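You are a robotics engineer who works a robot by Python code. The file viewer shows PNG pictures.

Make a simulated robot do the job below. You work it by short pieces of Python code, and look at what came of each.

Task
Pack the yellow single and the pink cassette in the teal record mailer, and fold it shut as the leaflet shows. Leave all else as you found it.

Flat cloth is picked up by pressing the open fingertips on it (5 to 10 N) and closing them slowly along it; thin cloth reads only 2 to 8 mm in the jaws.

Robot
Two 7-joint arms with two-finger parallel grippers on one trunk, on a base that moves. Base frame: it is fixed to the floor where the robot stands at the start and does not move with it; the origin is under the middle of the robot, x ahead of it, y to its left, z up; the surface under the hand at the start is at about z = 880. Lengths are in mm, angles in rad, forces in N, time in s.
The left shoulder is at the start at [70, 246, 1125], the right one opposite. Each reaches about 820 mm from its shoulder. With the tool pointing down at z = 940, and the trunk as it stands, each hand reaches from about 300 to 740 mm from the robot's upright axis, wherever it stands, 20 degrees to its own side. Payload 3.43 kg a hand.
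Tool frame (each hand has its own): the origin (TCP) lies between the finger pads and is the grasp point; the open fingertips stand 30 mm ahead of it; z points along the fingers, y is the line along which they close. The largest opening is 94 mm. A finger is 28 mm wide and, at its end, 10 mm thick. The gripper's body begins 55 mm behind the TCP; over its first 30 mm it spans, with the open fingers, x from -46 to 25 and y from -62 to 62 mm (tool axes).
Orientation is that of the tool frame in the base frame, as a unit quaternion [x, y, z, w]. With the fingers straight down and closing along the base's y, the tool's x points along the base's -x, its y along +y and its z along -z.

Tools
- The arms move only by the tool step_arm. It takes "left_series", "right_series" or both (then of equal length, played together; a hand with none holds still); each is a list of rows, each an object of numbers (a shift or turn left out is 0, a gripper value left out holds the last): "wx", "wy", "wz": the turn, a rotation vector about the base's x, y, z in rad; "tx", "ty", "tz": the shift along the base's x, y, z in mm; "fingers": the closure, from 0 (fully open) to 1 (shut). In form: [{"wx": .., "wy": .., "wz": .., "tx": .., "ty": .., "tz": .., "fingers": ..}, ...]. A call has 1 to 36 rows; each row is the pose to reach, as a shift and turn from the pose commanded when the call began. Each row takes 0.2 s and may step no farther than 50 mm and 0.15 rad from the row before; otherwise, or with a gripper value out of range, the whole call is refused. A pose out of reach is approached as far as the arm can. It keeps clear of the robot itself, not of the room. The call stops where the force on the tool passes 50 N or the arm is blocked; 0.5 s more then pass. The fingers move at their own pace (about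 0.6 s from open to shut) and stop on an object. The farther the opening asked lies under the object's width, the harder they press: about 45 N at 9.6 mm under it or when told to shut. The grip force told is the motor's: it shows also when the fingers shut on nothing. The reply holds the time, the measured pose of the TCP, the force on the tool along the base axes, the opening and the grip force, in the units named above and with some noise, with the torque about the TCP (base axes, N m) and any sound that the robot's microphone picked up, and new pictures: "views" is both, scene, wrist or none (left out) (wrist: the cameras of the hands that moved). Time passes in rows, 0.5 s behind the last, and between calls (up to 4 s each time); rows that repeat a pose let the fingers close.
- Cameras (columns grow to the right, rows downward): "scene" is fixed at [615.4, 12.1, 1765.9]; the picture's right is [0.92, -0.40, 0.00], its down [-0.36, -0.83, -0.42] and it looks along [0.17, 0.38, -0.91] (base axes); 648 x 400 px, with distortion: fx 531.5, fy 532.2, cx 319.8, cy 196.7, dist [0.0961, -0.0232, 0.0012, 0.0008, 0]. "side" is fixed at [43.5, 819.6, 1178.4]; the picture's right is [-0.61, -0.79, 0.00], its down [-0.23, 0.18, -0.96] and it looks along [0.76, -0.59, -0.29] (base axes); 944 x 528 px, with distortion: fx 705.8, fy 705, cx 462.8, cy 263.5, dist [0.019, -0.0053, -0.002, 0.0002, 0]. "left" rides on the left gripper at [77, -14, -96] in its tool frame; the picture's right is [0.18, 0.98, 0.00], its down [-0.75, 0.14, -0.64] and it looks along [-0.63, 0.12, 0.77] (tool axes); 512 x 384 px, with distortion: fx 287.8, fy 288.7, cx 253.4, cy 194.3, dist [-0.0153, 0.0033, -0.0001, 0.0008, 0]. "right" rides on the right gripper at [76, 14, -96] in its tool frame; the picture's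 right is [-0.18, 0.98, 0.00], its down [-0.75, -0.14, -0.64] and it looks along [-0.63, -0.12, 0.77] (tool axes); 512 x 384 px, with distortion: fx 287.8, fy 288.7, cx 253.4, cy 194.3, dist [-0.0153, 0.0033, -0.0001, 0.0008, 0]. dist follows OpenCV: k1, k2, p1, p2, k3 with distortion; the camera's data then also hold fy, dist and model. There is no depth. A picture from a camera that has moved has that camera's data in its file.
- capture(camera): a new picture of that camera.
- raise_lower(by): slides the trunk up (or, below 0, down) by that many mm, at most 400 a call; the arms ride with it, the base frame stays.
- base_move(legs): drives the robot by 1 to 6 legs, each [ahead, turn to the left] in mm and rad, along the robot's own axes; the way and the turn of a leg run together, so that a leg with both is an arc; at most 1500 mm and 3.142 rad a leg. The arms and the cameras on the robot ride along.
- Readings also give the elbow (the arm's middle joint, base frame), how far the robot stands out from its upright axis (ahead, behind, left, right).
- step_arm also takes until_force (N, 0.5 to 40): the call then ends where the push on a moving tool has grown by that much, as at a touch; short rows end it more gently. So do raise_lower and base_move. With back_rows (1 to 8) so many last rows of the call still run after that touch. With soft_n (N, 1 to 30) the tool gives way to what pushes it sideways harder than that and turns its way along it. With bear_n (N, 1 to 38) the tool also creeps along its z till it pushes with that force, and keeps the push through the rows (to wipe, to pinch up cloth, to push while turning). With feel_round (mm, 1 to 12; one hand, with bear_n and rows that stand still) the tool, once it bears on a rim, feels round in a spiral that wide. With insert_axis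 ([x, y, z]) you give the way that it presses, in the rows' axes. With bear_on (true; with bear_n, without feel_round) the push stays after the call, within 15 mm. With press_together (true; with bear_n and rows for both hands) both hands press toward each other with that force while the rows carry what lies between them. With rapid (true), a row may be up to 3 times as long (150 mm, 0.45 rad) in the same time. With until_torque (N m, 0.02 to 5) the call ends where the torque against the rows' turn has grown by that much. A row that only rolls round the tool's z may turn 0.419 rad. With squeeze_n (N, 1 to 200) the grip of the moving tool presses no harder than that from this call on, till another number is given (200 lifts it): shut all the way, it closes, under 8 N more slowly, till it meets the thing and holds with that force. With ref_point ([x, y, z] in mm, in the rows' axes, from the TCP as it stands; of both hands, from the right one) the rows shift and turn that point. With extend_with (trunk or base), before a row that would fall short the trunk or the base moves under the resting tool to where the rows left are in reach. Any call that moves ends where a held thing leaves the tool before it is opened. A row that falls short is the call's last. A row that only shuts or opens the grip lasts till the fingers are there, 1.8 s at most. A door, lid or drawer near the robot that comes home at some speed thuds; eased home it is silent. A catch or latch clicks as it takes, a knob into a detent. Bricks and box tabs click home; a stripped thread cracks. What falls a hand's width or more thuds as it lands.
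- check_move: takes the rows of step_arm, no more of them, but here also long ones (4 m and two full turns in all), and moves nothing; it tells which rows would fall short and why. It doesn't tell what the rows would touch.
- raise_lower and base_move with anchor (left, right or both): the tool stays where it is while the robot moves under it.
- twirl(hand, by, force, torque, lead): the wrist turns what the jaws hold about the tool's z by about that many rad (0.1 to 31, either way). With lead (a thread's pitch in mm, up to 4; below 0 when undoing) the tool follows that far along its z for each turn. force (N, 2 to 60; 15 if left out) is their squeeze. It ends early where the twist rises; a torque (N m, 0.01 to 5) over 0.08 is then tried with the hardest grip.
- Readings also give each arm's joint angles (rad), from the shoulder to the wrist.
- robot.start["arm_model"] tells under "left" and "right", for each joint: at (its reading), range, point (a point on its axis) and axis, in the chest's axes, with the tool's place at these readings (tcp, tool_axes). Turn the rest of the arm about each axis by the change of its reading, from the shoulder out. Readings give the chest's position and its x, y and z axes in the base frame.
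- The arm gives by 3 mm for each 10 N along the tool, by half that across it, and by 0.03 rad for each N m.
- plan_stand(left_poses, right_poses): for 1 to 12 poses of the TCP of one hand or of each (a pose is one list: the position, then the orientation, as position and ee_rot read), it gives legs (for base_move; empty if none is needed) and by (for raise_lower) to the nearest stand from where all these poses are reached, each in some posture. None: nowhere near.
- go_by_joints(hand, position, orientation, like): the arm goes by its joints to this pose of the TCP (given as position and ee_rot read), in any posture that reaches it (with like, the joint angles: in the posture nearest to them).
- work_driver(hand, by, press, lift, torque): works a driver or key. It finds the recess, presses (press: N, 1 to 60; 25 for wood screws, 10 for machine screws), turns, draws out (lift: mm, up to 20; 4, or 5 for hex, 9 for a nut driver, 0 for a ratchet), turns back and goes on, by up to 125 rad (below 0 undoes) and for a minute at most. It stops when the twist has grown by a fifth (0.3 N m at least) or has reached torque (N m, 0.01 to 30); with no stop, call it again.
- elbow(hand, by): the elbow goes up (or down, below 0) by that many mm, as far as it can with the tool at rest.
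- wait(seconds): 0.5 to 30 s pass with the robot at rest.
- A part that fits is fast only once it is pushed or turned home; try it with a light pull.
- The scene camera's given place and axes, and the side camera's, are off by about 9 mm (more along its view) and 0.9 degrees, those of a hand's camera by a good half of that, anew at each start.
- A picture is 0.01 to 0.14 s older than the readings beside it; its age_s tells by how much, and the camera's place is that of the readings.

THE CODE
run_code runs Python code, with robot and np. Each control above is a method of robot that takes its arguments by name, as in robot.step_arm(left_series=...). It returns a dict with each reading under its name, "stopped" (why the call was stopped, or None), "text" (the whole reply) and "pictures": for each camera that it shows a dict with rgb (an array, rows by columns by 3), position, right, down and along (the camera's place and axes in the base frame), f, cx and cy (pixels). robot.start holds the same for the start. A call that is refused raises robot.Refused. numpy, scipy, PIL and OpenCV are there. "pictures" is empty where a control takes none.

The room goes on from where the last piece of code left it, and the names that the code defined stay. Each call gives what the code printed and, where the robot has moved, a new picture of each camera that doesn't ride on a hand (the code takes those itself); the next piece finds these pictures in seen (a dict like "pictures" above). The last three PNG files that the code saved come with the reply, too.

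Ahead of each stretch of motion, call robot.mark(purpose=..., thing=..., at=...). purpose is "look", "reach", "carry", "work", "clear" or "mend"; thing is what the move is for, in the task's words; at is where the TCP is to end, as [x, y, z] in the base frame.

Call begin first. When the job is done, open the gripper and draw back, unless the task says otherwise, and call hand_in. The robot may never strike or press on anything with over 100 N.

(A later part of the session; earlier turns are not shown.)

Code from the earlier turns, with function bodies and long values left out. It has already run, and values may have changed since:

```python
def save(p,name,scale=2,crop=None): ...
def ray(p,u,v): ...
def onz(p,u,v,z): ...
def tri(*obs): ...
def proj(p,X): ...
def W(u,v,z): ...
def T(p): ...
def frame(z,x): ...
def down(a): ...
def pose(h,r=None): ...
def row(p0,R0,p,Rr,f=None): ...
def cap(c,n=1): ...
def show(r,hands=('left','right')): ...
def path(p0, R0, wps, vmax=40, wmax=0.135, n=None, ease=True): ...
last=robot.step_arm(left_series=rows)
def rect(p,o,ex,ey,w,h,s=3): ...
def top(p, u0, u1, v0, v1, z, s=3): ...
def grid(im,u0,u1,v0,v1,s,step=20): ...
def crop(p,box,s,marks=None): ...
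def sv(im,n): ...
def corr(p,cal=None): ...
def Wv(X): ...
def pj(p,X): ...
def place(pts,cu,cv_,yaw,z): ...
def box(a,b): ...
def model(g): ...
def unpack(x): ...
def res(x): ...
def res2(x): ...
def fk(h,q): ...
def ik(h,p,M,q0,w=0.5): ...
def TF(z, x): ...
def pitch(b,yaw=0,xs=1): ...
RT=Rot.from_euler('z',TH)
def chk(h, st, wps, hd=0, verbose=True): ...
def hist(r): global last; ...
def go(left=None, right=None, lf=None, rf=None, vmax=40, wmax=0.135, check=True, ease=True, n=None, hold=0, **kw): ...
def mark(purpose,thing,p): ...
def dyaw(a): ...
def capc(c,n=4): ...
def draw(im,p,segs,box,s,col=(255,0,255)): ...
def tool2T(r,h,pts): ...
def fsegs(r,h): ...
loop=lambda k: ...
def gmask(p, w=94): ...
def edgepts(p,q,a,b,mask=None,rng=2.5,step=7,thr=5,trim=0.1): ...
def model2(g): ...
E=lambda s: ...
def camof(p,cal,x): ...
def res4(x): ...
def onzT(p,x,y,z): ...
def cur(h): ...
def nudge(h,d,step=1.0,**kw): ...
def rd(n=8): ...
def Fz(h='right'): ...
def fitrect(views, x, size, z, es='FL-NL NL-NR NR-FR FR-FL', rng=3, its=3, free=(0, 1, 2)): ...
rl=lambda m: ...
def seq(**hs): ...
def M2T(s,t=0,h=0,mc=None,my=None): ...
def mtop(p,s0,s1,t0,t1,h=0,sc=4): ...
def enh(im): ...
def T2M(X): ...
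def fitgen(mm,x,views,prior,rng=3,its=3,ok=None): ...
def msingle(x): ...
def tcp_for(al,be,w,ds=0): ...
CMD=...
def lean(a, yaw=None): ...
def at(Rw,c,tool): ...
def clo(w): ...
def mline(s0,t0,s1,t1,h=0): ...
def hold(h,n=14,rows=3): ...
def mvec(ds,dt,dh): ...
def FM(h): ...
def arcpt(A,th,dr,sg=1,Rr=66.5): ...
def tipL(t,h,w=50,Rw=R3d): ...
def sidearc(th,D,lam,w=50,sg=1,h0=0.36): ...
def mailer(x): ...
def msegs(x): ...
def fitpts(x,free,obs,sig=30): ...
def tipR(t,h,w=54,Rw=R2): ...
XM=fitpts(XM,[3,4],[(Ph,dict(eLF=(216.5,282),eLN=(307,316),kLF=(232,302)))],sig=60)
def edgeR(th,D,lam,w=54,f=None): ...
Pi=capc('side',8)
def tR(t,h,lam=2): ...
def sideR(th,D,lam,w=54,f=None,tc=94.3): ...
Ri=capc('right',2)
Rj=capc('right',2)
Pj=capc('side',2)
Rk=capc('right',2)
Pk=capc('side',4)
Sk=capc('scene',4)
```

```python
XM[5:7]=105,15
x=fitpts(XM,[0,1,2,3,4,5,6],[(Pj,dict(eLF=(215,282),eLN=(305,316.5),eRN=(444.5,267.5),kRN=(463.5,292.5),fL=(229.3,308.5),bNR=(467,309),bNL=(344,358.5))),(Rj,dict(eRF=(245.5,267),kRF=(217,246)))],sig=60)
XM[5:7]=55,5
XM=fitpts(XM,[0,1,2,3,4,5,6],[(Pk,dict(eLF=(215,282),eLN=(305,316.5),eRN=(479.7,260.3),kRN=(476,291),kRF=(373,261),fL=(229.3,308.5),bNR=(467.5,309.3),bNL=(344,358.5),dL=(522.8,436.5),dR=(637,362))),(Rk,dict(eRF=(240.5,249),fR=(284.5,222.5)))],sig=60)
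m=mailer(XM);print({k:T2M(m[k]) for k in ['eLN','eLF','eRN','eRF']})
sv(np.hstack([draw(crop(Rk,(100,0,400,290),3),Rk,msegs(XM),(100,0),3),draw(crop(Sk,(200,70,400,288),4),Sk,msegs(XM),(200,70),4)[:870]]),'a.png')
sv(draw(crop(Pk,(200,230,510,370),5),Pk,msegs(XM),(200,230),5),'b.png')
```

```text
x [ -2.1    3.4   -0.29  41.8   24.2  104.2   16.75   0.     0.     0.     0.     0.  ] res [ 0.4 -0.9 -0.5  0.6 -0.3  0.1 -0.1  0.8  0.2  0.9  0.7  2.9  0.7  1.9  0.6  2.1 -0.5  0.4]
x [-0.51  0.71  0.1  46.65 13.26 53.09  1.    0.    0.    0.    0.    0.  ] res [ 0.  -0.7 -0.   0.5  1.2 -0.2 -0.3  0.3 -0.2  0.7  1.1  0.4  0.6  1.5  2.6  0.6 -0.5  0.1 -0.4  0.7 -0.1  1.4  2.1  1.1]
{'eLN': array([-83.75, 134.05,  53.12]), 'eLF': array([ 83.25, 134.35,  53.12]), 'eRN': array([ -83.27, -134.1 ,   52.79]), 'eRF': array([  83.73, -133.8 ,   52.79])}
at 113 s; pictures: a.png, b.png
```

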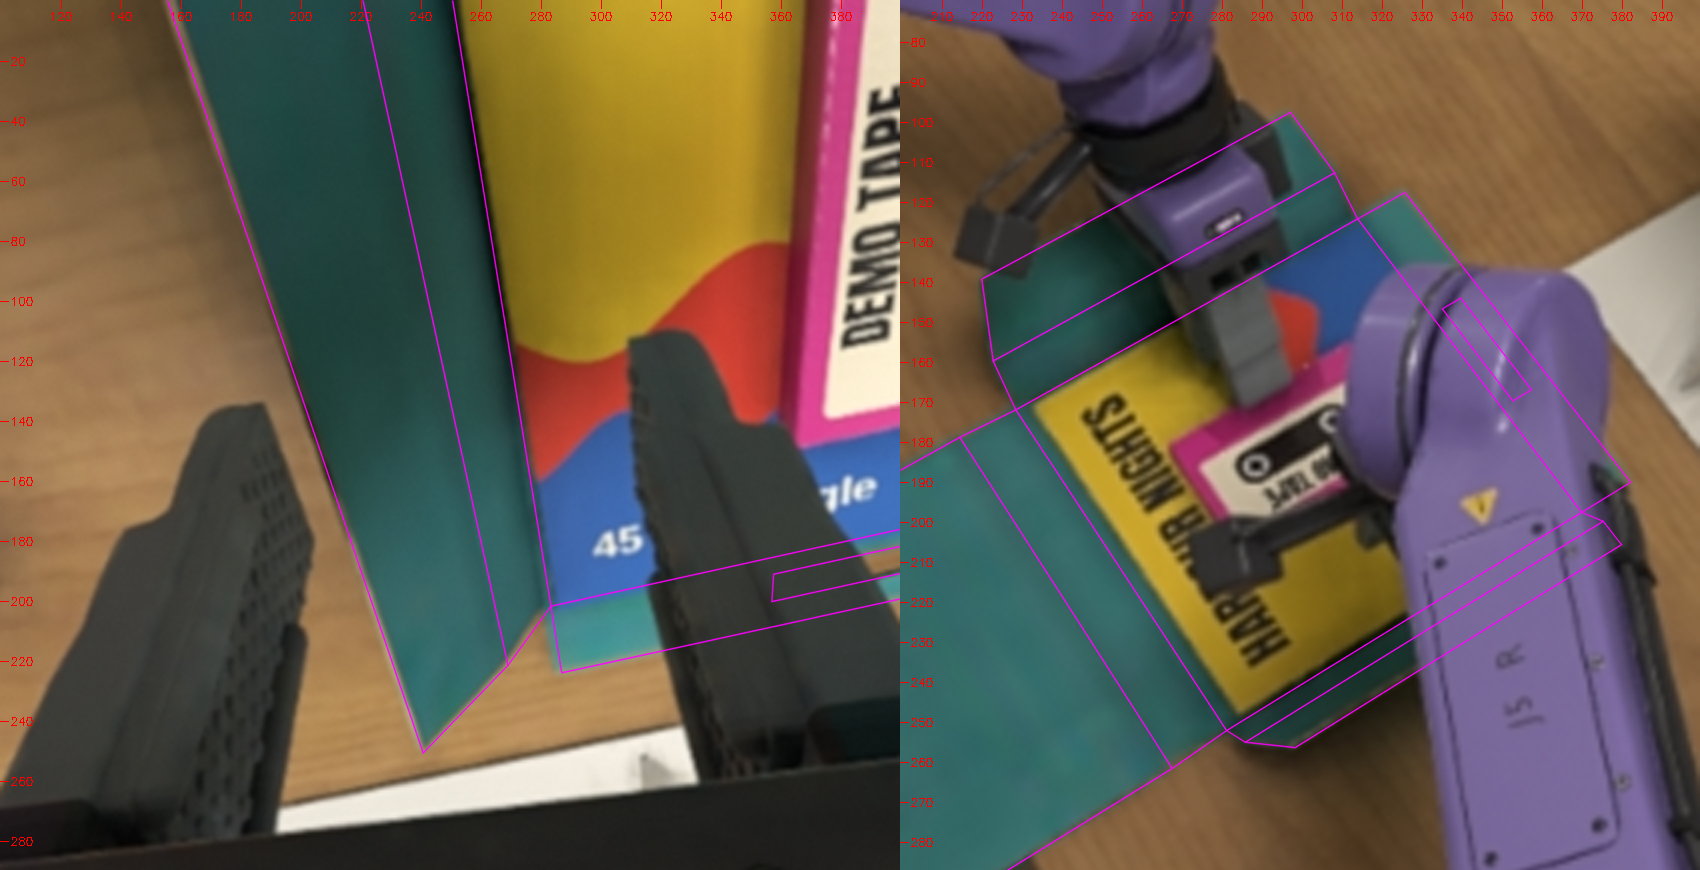

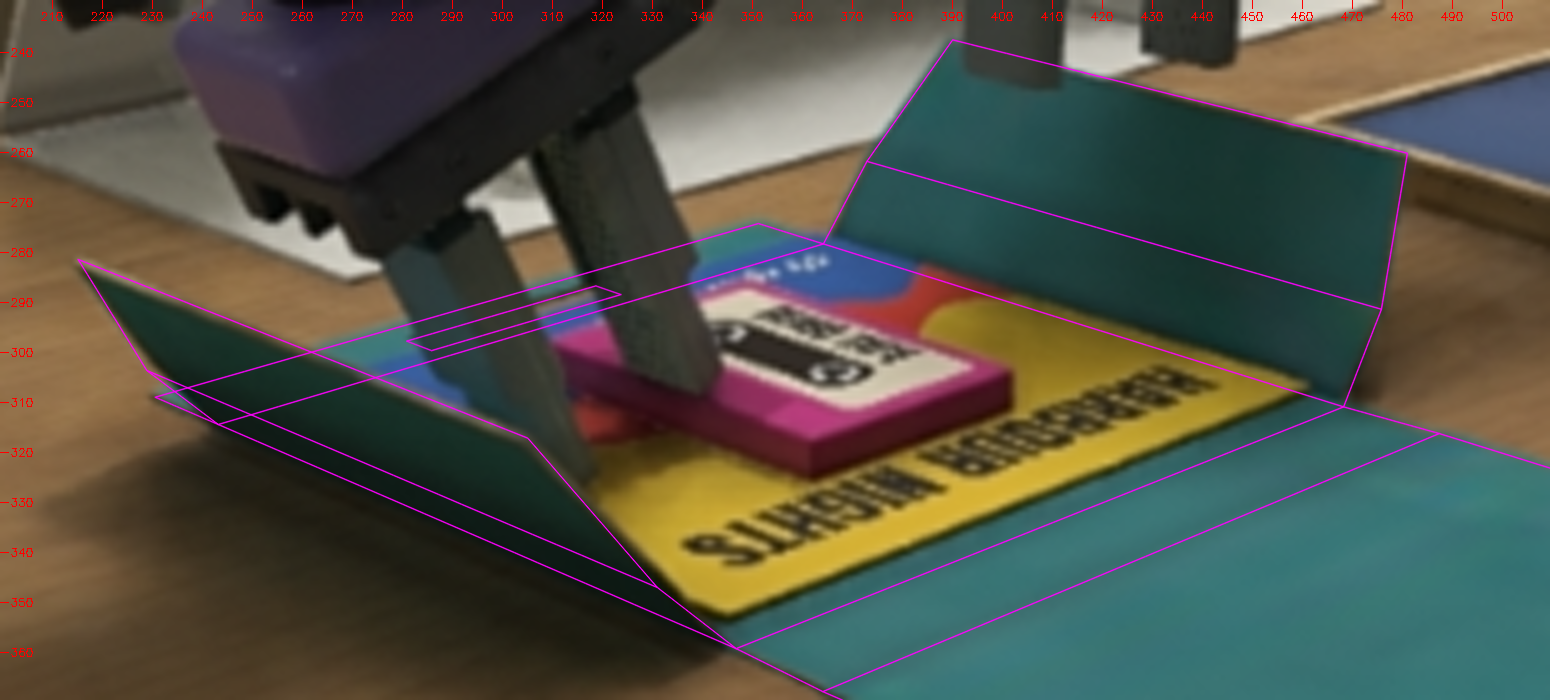

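```python
DT=0.7
def fing(sg,t,h,lam,y,w=54,f=None,s=-1):
    # point of the tip faces at y mm outward of the hand's middle goes to (t,h) on side sg
    return (*at(lean(sg*lam),M2T(s,DT+sg*t,h),(0,sg*y,30)),f)
def polar(th,D): a=np.radians(th);return 95.3+(66.5-D)*np.cos(a),1.25+(66.5-D)*np.sin(a)
YB=-33.5
def pressp(sg,th,D,lam): return fing(sg,*polar(th,D),lam,YB)
CMD['left']=(pose('left')[0]-[0,0,5.2],RT*lean(22))
mark('reach','record mailer, side flaps',pressp(1,54,-4,28)[0])
r=go(left=[fing(1,84,50,21,15)[:2],fing(1,135,76,20,27)[:2],fing(1,172,58,25,27)[:2],pressp(1,54,-4,28)[:2]],lf=[clo(30),clo(40),clo(54),clo(54),clo(54)],
     right=[fing(-1,168,58,17,27)[:2],pressp(-1,54,-4,28)[:2]],vmax=30)
Ll=capc('left',2);Rl=capc('right',2);rl_=last
sv(np.hstack([draw(crop(Ll,(100,0,400,290),3),Ll,msegs(XM)+fsegs(rl_,'left'),(100,0),3),draw(crop(Rl,(100,0,400,290),3),Rl,msegs(XM)+fsegs(rl_,'right'),(100,0),3)]),'a.png')
print(T2M(tool2T(last,'left',[(0,YB,30)])),T2M(tool2T(last,'right',[(0,-YB,30)])),polar(54,-4))
```

```text
t 115.6 stopped None
left T [ 185.89 -203.91  947.4 ] F(uvz) [-0.02  0.51 -1.1 ] w 53.4 g 0.1 z [0.01, -0.47, -0.88] x [-1.0, -0.02, 0.0] q [0.887, 1.197, 2.035, 1.611, -0.922, -1.45, 0.714] elb [-128.2   -15.86 1173.8 ]
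right T [ 194.46 -564.79  948.6 ] F(uvz) [-0.18  0.13  0.1 ] w 53.6 g 0.1 z [-0.01, 0.47, -0.88] x [-1.0, -0.02, 0.0] q [1.283, 0.599, 1.573, 1.566, 1.328, 1.21, -2.649] elb [ -17.09 -905.46 1175.1 ]
[[ -0.84 138.5   57.32]] [[   1.18 -135.1    58.34]] (np.float64(136.73886028661934), np.float64(58.285698103433795))
at 116 s; pictures: scene, side, a.png
```

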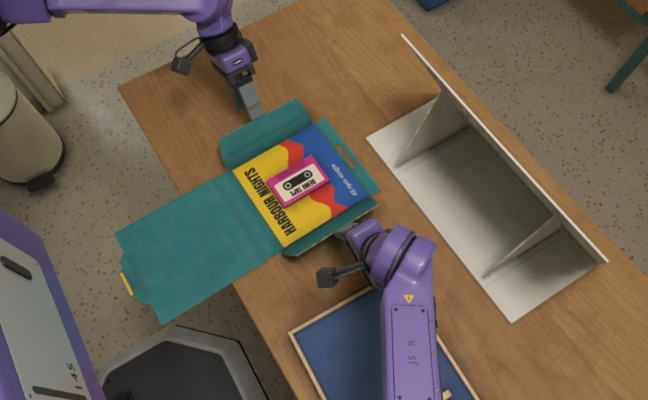

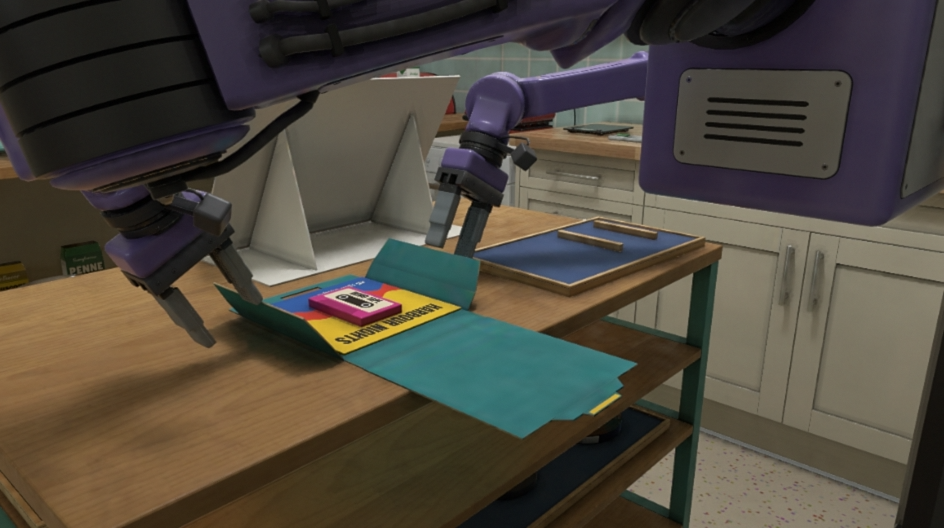

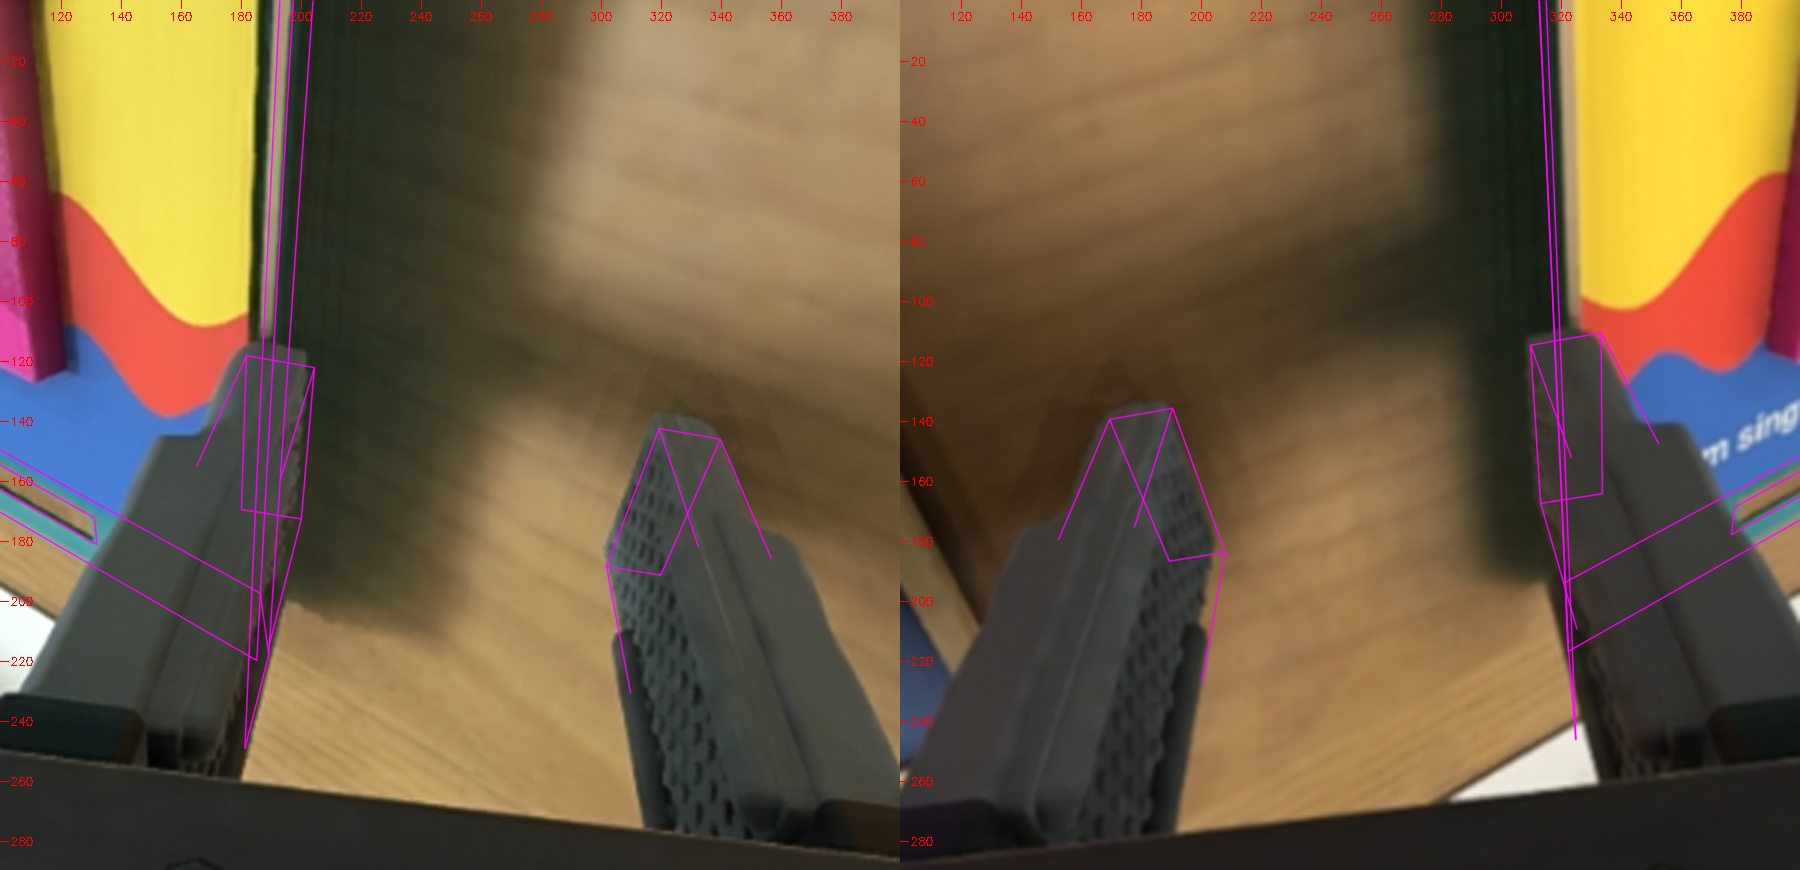

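```python
YB=-32
mark('work','record mailer, side flaps',fing(1,76,12,0,YB)[0])
def both(fn,lst,off=(0,0),**kw):
    return seq(left=[fn(1,x[0],x[1]+off[0],*x[2:]) for x in lst],right=[fn(-1,x[0],x[1]+off[1],*x[2:]) for x in lst],**kw)
r=both(pressp,[(54,-1,28),(54,1.2,28),(54,2,28),(54,2,28)])
print(FM('left'),FM('right'))
Ll=capc('left',2);Rl=capc('right',2)
sv(np.hstack([crop(Ll,(130,40,330,240),4),crop(Rl,(200,40,400,240),4)]),'a.png')
```

```text
t 116.6 stopped None
left T [ 185.72 -209.56  942.9 ] F(uvz) [0.96 2.89 3.9 ] w 53.6 g 0.1 z [0.01, -0.48, -0.88] x [-1.0, -0.02, -0.0] q [0.888, 1.185, 2.03, 1.606, -0.925, -1.443, 0.716] elb [-125.81  -17.45 1176.1 ]
right T [ 193.13 -559.72  945.9 ] F(uvz) [-0.74 -3.43  5.9 ] w 53.7 g 0.1 z [-0.01, 0.47, -0.88] x [-1.0, -0.02, -0.0] q [1.276, 0.588, 1.573, 1.557, 1.328, 1.201, -2.644] elb [ -16.24 -901.95 1174.3 ]
[1.01 2.87 3.9 ] [-0.8  -3.41  5.9 ]
at 117 s; pictures: scene, side, a.png
```

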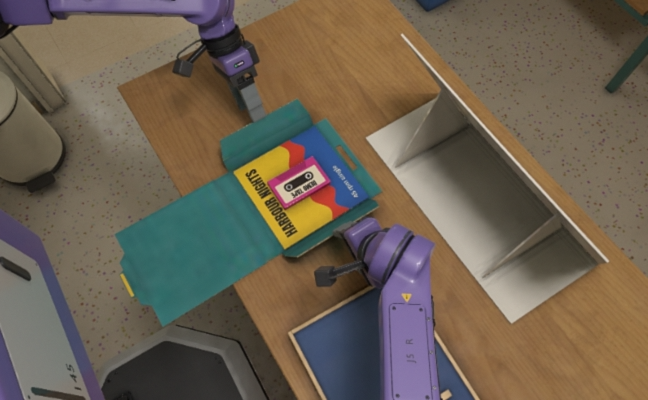

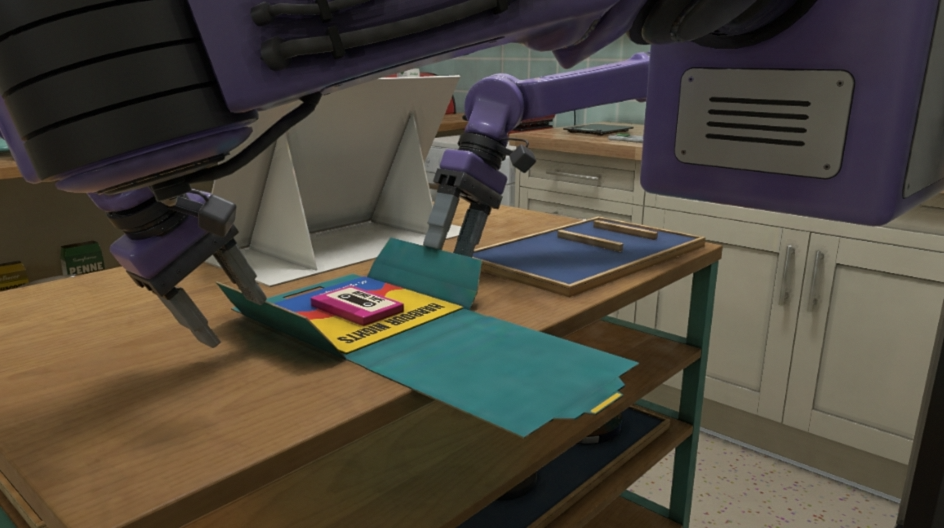

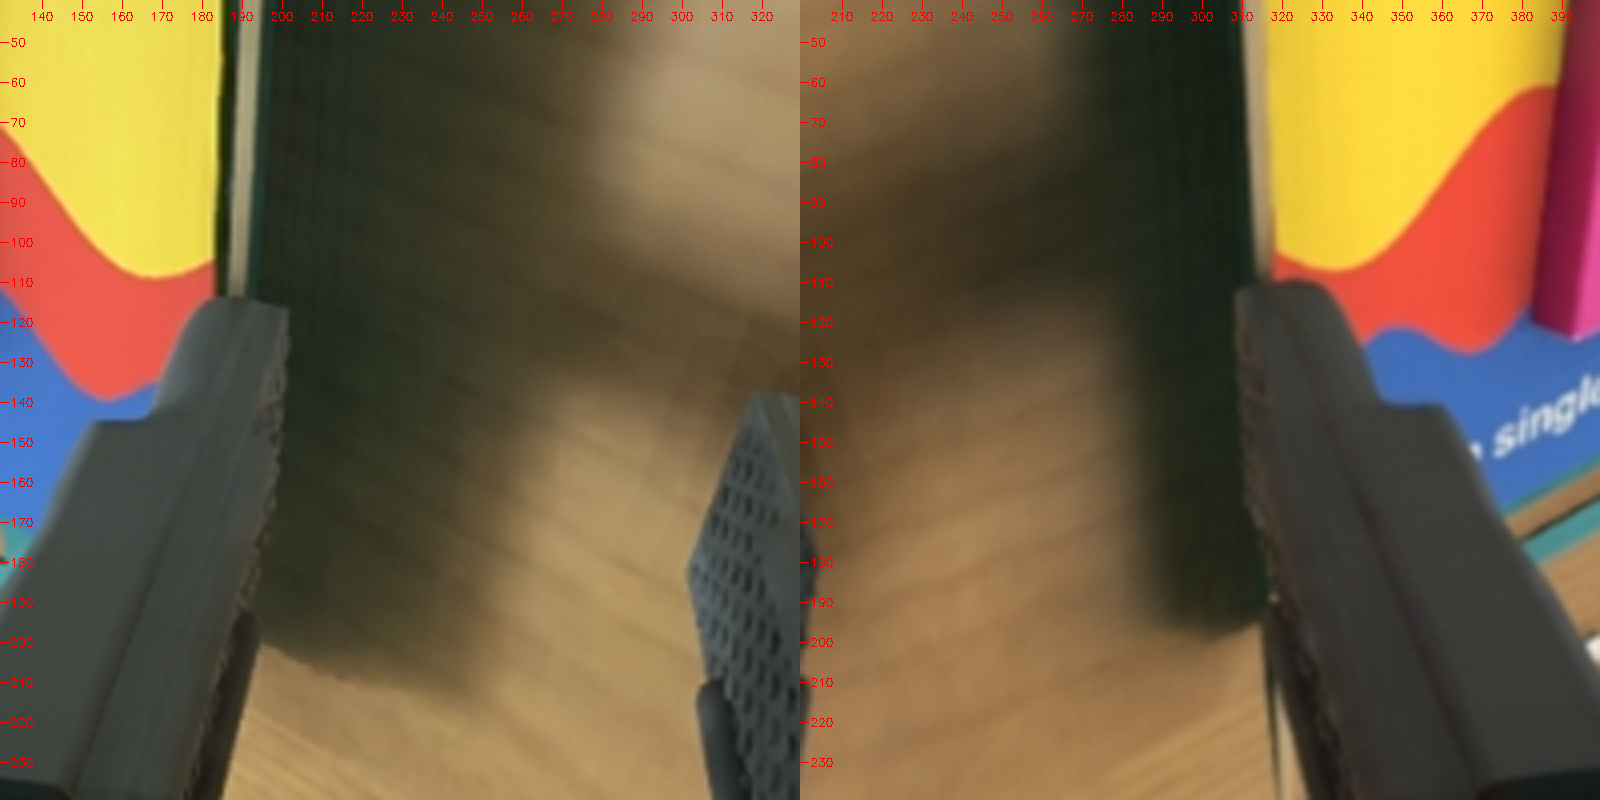

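```python
def chain(al,ph): 
    a,b=np.radians([al,al+ph]);return 95.3+26.2*np.cos(a)+40.3*np.cos(b),1.25+26.2*np.sin(a)+40.3*np.sin(b)
print(chain(76,48),polar(105.4,7.8))
r=both(pressp,[(58,2.3,30),(65,2.7,30),(74,3.4,27),(84,4.3,20),(94,5.6,12),(102,7.2,6),(106,8.2,3)])
print(FM('left'),FM('right'))
Ll=capc('left',2);Rl=capc('right',2)
sv(np.hstack([crop(Ll,(60,0,360,290),3),crop(Rl,(160,0,460,290),3)]),'a.png')
```

```text
(np.float64(79.1028796548402), np.float64(60.08196220239928)) (np.float64(79.71185590352431), np.float64(57.84240022854227))
t 118.6 stopped None
left T [ 186.69 -275.09  967.9 ] F(uvz) [ 2.93 -1.98  9.6 ] w 53.9 g 1.4 z [0.01, -0.07, -1.0] x [-1.0, -0.03, -0.0] q [1.122, 0.986, 1.864, 1.766, -1.222, -1.785, 1.353] elb [ -71.31  -50.07 1176.1 ]
right T [ 191.01 -496.33  970.8 ] F(uvz) [ 0.89  3.1  12.1 ] w 54.1 g 1.9 z [-0.0, 0.07, -1.0] x [-1.0, -0.01, 0.0] q [1.52, 0.188, 1.382, 1.347, 1.141, 1.552, -2.48] elb [  30.32 -792.74 1226.5 ]
[ 2.89 -2.03  9.6 ] [ 0.94  3.08 12.1 ]
at 119 s; pictures: scene, side, a.png
```

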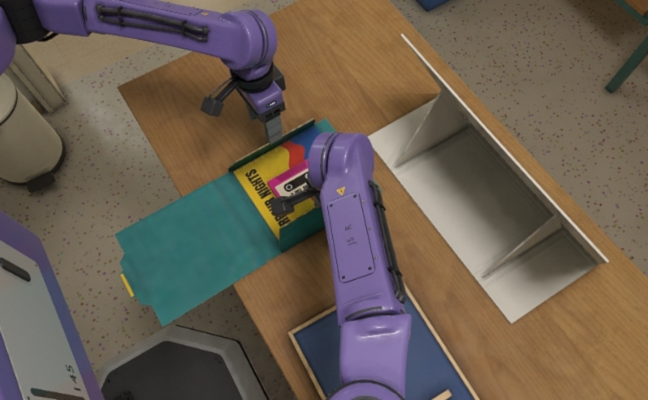

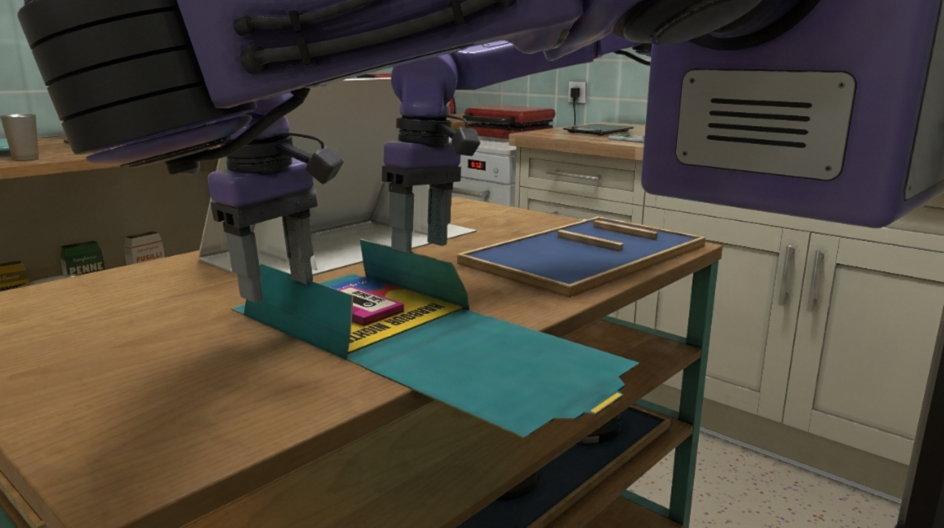

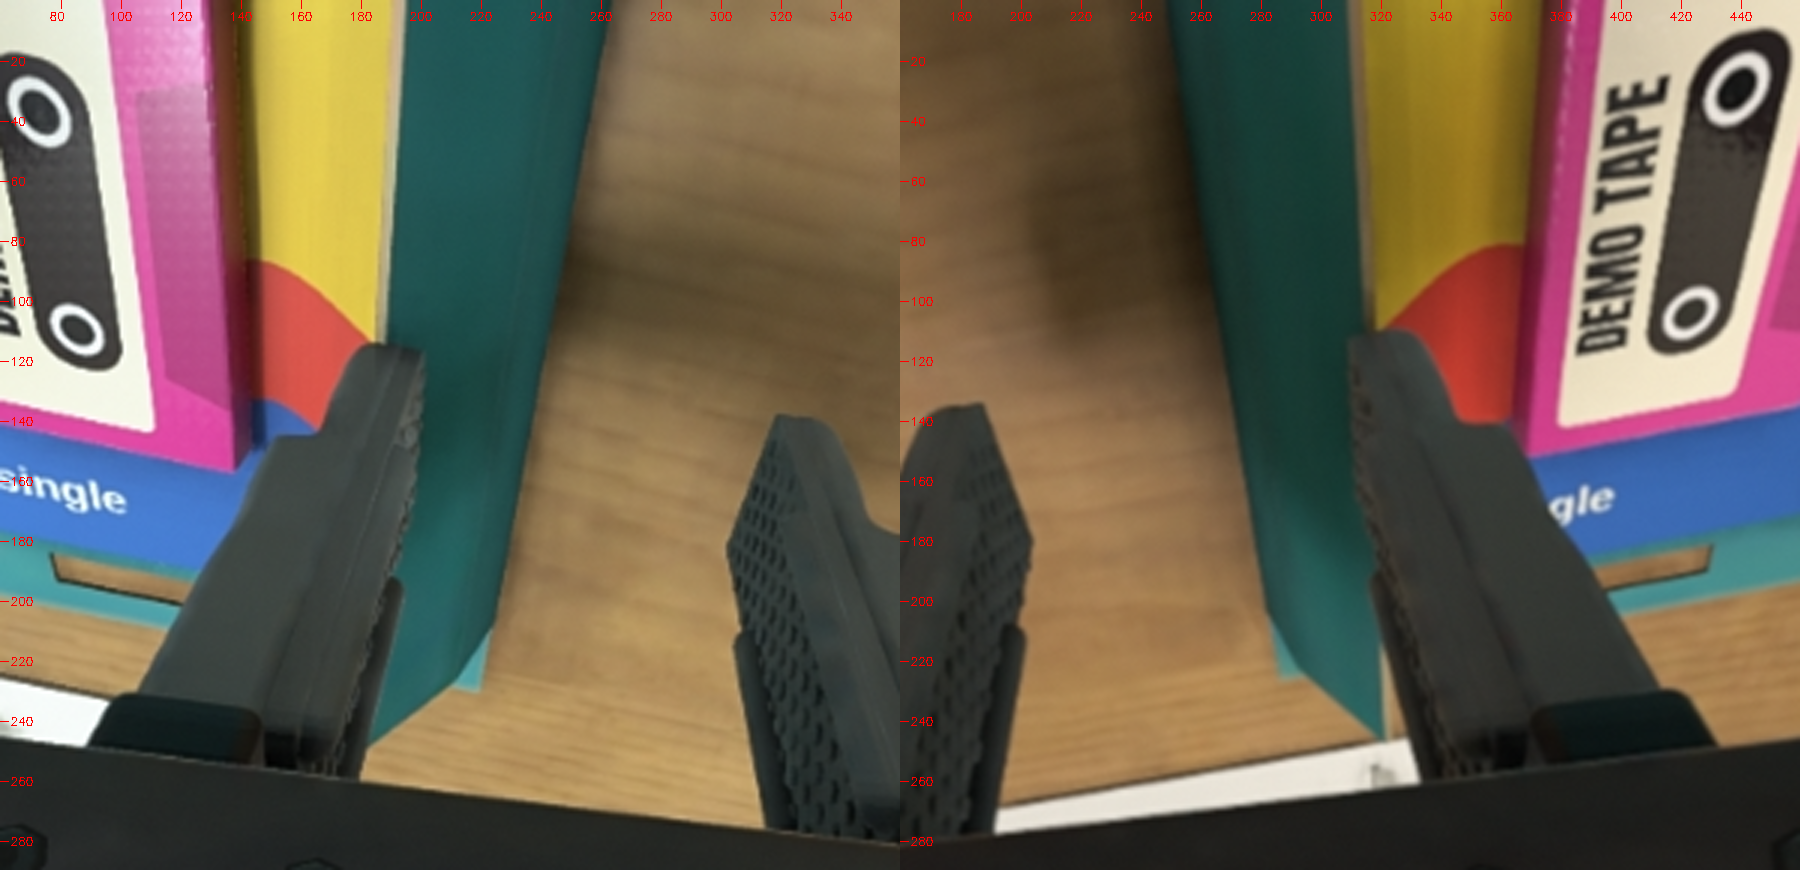

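```python
def foldp(sg,al,ph,lam,dz):
    t,h=chain(al,ph);d=6 if sg>0 else 3;ps=al+ph
    h+=0.75*abs(np.cos(np.radians(ps)))+(d*np.tan(np.radians(ps-180)) if ps>180 else 0)
    return fing(sg,t,h-dz,lam,YB)
lst=[(78,55,1,2.5),(83,67,0,2),(88,80,0,1.5),(92,93,0,1.2),(91,106,0,1),(86,119,0,1),(79,130,0,1),(73,138,0,1)]
r=seq(left=[foldp(1,*x) for x in lst],right=[foldp(-1,*x) for x in lst])
print(FM('left'),FM('right'))
Ll=capc('left',2);Rl=capc('right',2);Pl=capc('side',2)
sv(np.hstack([crop(Ll,(60,0,360,290),3),crop(Rl,(160,0,460,290),3)]),'a.png');sv(crop(Pl,(200,230,510,370),5),'b.png')
```

```text
t 120.6 stopped None
left T [ 186.94 -290.92  921.  ] F(uvz) [ 0.51 -9.7  10.  ] w 54.5 g 4.5 z [0.0, -0.02, -1.0] x [-1.0, -0.02, -0.0] q [1.047, 0.901, 1.841, 1.709, -1.354, -1.744, 1.36] elb [ -64.03  -66.29 1156.8 ]
right T [ 191.66 -486.41  918.7 ] F(uvz) [1.17 2.95 5.7 ] w 54.0 g 1.3 z [0.0, 0.01, -1.0] x [-1.0, -0.01, -0.0] q [1.443, 0.073, 1.314, 1.208, 1.11, 1.515, -2.47] elb [  30.75 -761.53 1206.2 ]
[ 0.34 -9.7  10.  ] [1.22 2.93 5.7 ]
at 121 s; pictures: scene, side, a.png, b.png
```

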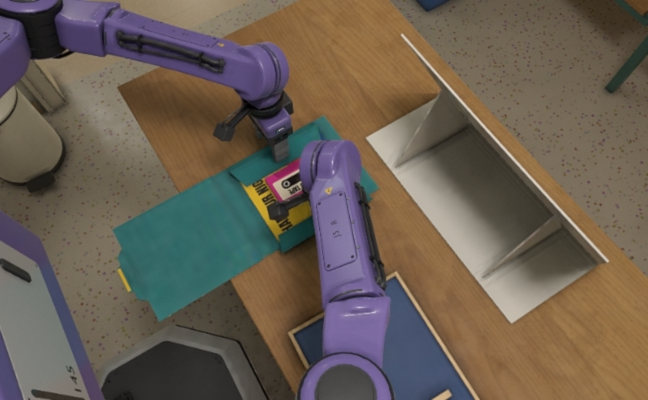

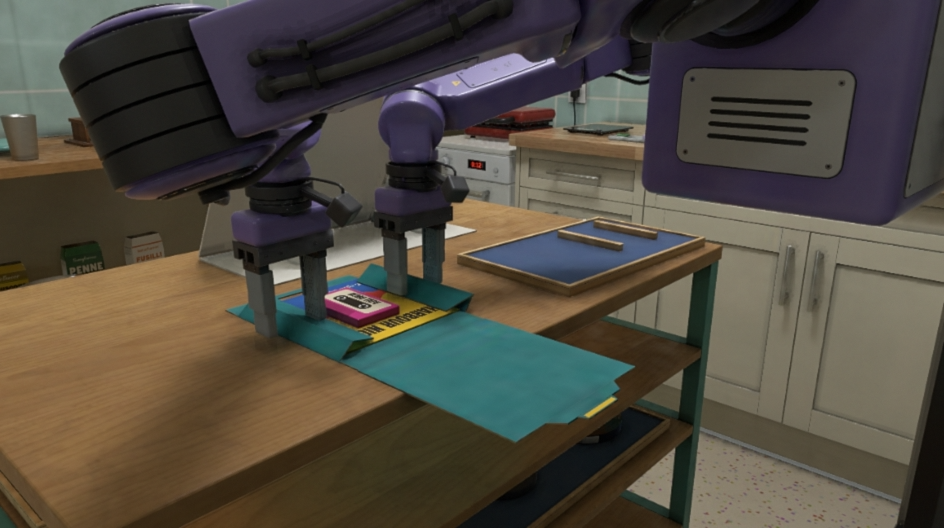

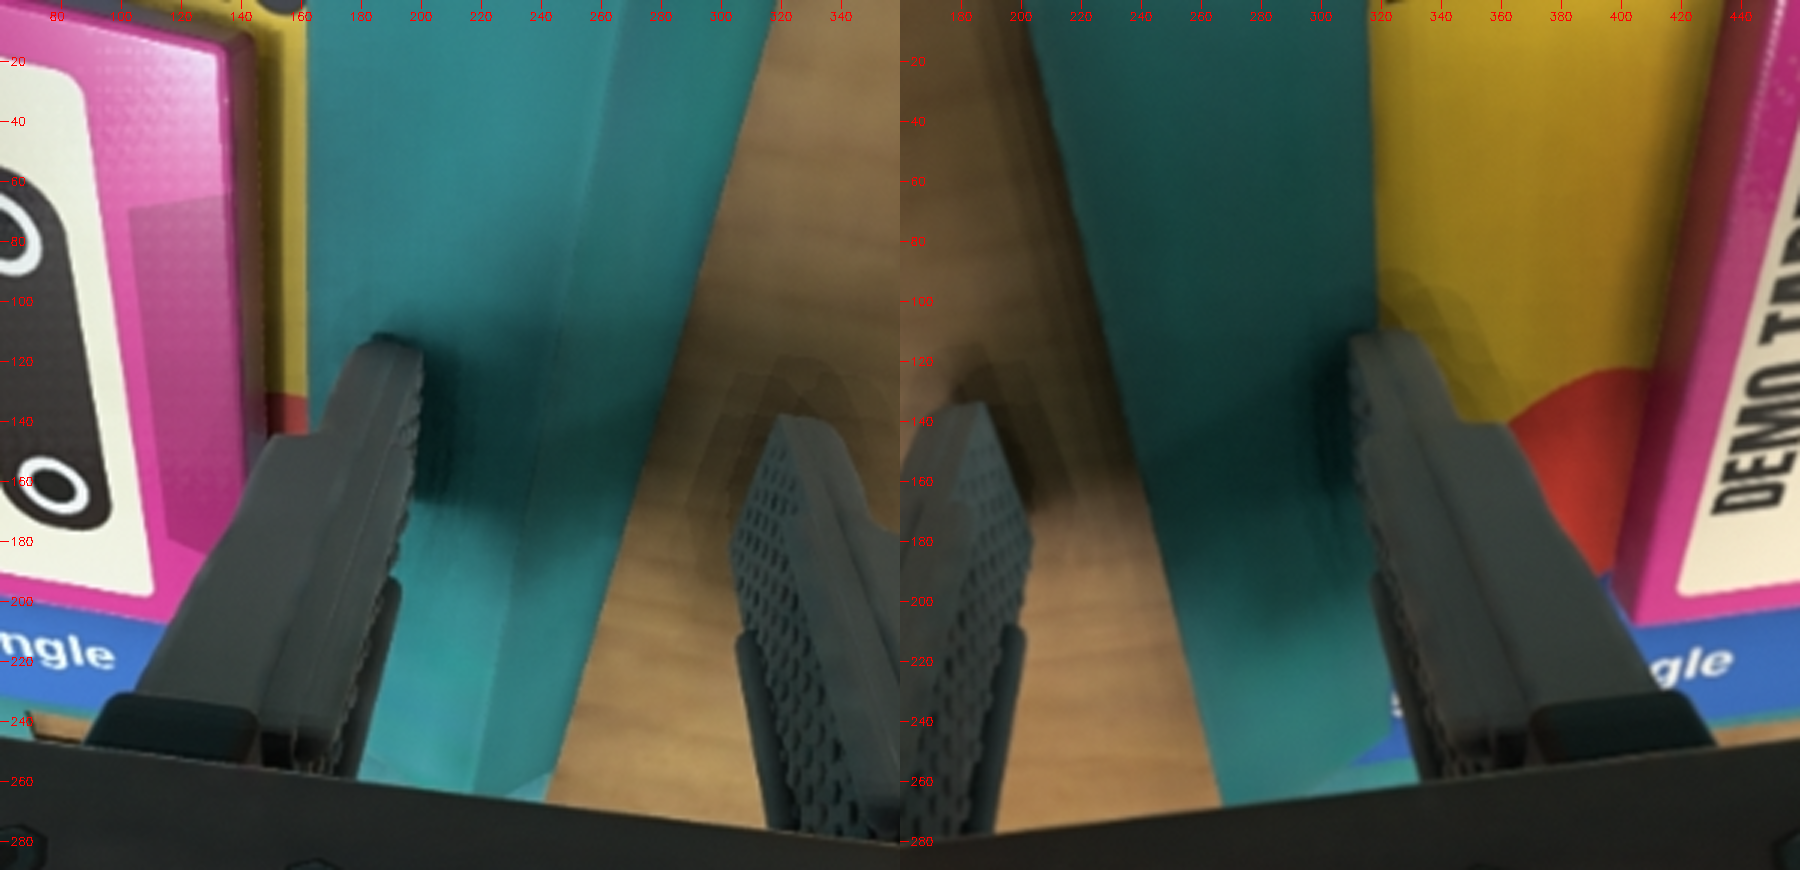

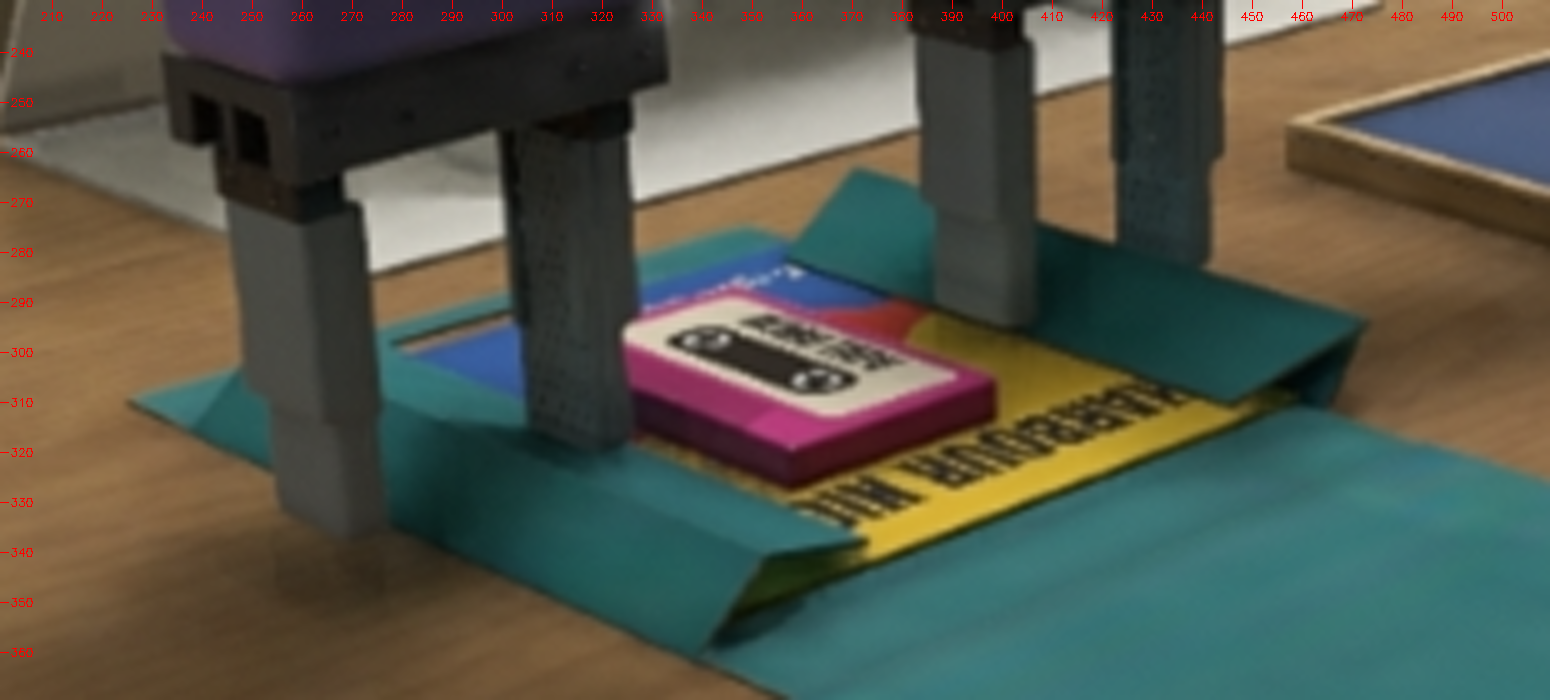

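```python
Sl=capc('scene',4)
x=XM.copy();x[:7]=0,5,-0.5,135,65,70,140
XM=fitpts(x,range(7),[(Pl,dict(fL=(225.3,309.5),fR=(349,274.3),kLN=(351.5,340.3),eLN=(372.5,337.3),kRN=(472.5,293.5),eRN=(446,310),kRF=(370.3,262.8),eRF=(356.8,281),bNL=(339,361),dL=(515,441.5),dR=(634,367))),
 (Sl,dict(dL=(112.3,229.7),dR=(159,320.5),fL=(325,116)))],sig=60)
m=mailer(XM);print({k:T2M(m[k]) for k in ['eLN','kLN','eRN','kRN']})
print(T2M(tool2T(last,'left',[(0,-27,30)])),T2M(tool2T(last,'right',[(0,27,30)])))
print(T2M(cur('left')[0]+cur('left')[1].apply([0,-27,30])),T2M(cur('right')[0]+cur('right')[1].apply([0,27,30])))
sv(draw(crop(Pl,(200,230,510,370),5),Pl,msegs(XM),(200,230),5),'b.png')
sv(np.hstack([draw(crop(Ll,(60,0,360,290),3),Ll,msegs(XM),(60,0),3),draw(crop(Rl,(160,0,460,290),3),Rl,msegs(XM),(160,0),3)]),'a.png')
```

```text
x [ -1.82   7.85  -0.56 131.1   68.76  52.26 149.62   0.     0.     0.     0.     0.  ] res [ 1.   0.6  0.1  1.1  0.4 -1.7  0.2  0.   0.6 -0.  -1.   0.5  0.6  0.3 -1.2  0.1  1.5  0.7 -0.6  0.4 -0.5 -0.2  0.3 -1.   0.9  0.2 -1.1 -0.5]
{'eLN': array([-84.43,  48.83,   5.25]), 'kLN': array([-96.06,  86.85,  18.94]), 'eRN': array([-85.54, -65.27,   4.9 ]), 'kRN': array([ -97.91, -102.55,   19.92])}
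[[-1.36 67.53 12.11]] [[  0.04 -73.05   9.47]]
[-1.   74.12  8.8 ] [ -1.   -72.72   6.99]
at 121 s; pictures: b.png, a.png
```

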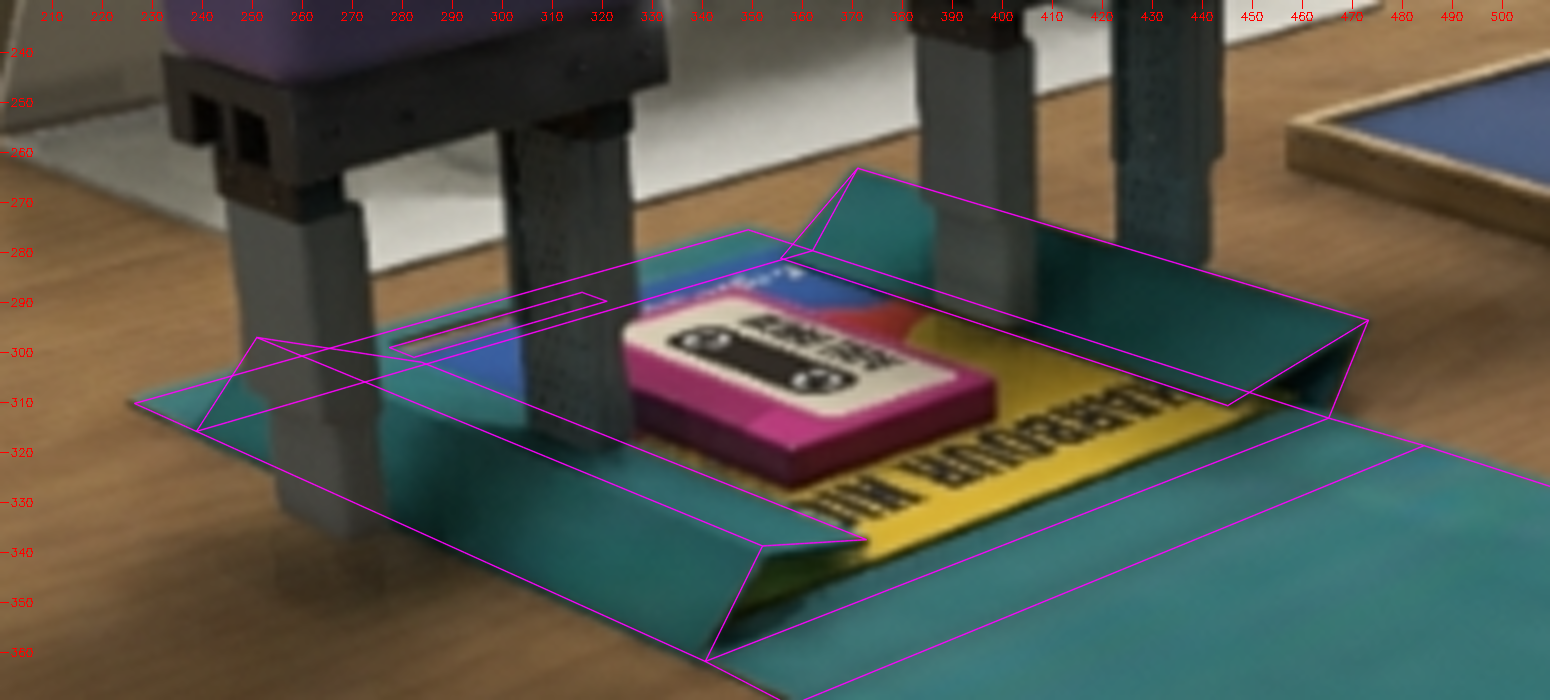

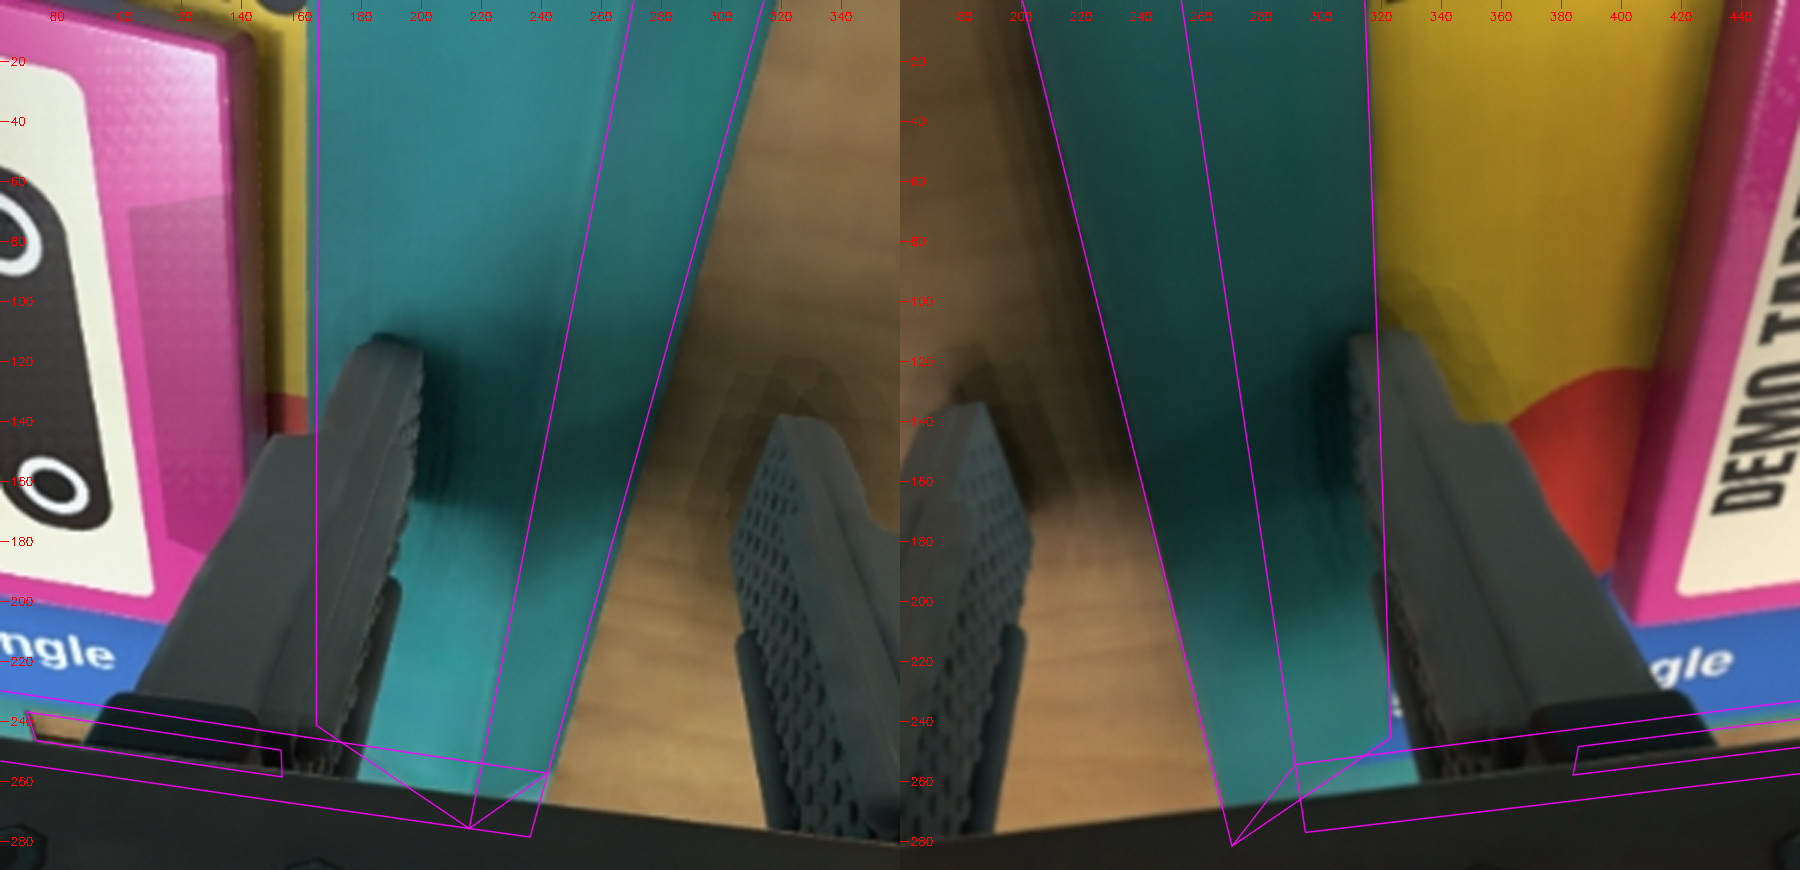

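```python
DT=0
mark('mend','record mailer, left side flap',fing(1,97.7,13.6,0,-27)[0])
r=seq(left=[fing(1,t,h,0,-27) for t,h in [(73.8,11.3),(77.5,13.1),(84.5,14.2),(91.4,14.3),(96.5,13.8),(99,13.3)]]);show(last,('right',))
Ll=capc('left',2);Pl=capc('side',2);Sl=capc('scene',2)
sv(crop(Ll,(60,0,360,290),3),'a.png');sv(crop(Pl,(200,230,510,370),5),'b.png')
```

```text
t 122.2 stopped None
left T [ 185.23 -263.73  928.1 ] F(uvz) [ 1.11 -2.6  12.3 ] w 53.8 g 1.7 z [0.0, -0.02, -1.0] x [-1.0, -0.02, -0.0] q [1.058, 0.965, 1.84, 1.721, -1.332, -1.733, 1.307] elb [ -76.02  -51.76 1164.5 ]
t 122.2 stopped None
right T [ 190.48 -484.2   919.4 ] F(uvz) [0.09 1.2  4.9 ] w 54.2 g 0.7 z [-0.0, 0.01, -1.0] x [-1.0, -0.01, 0.0] q [1.443, 0.073, 1.314, 1.208, 1.11, 1.515, -2.47] elb [  30.75 -761.53 1206.2 ]
at 122 s; pictures: scene, side, a.png, b.png
```

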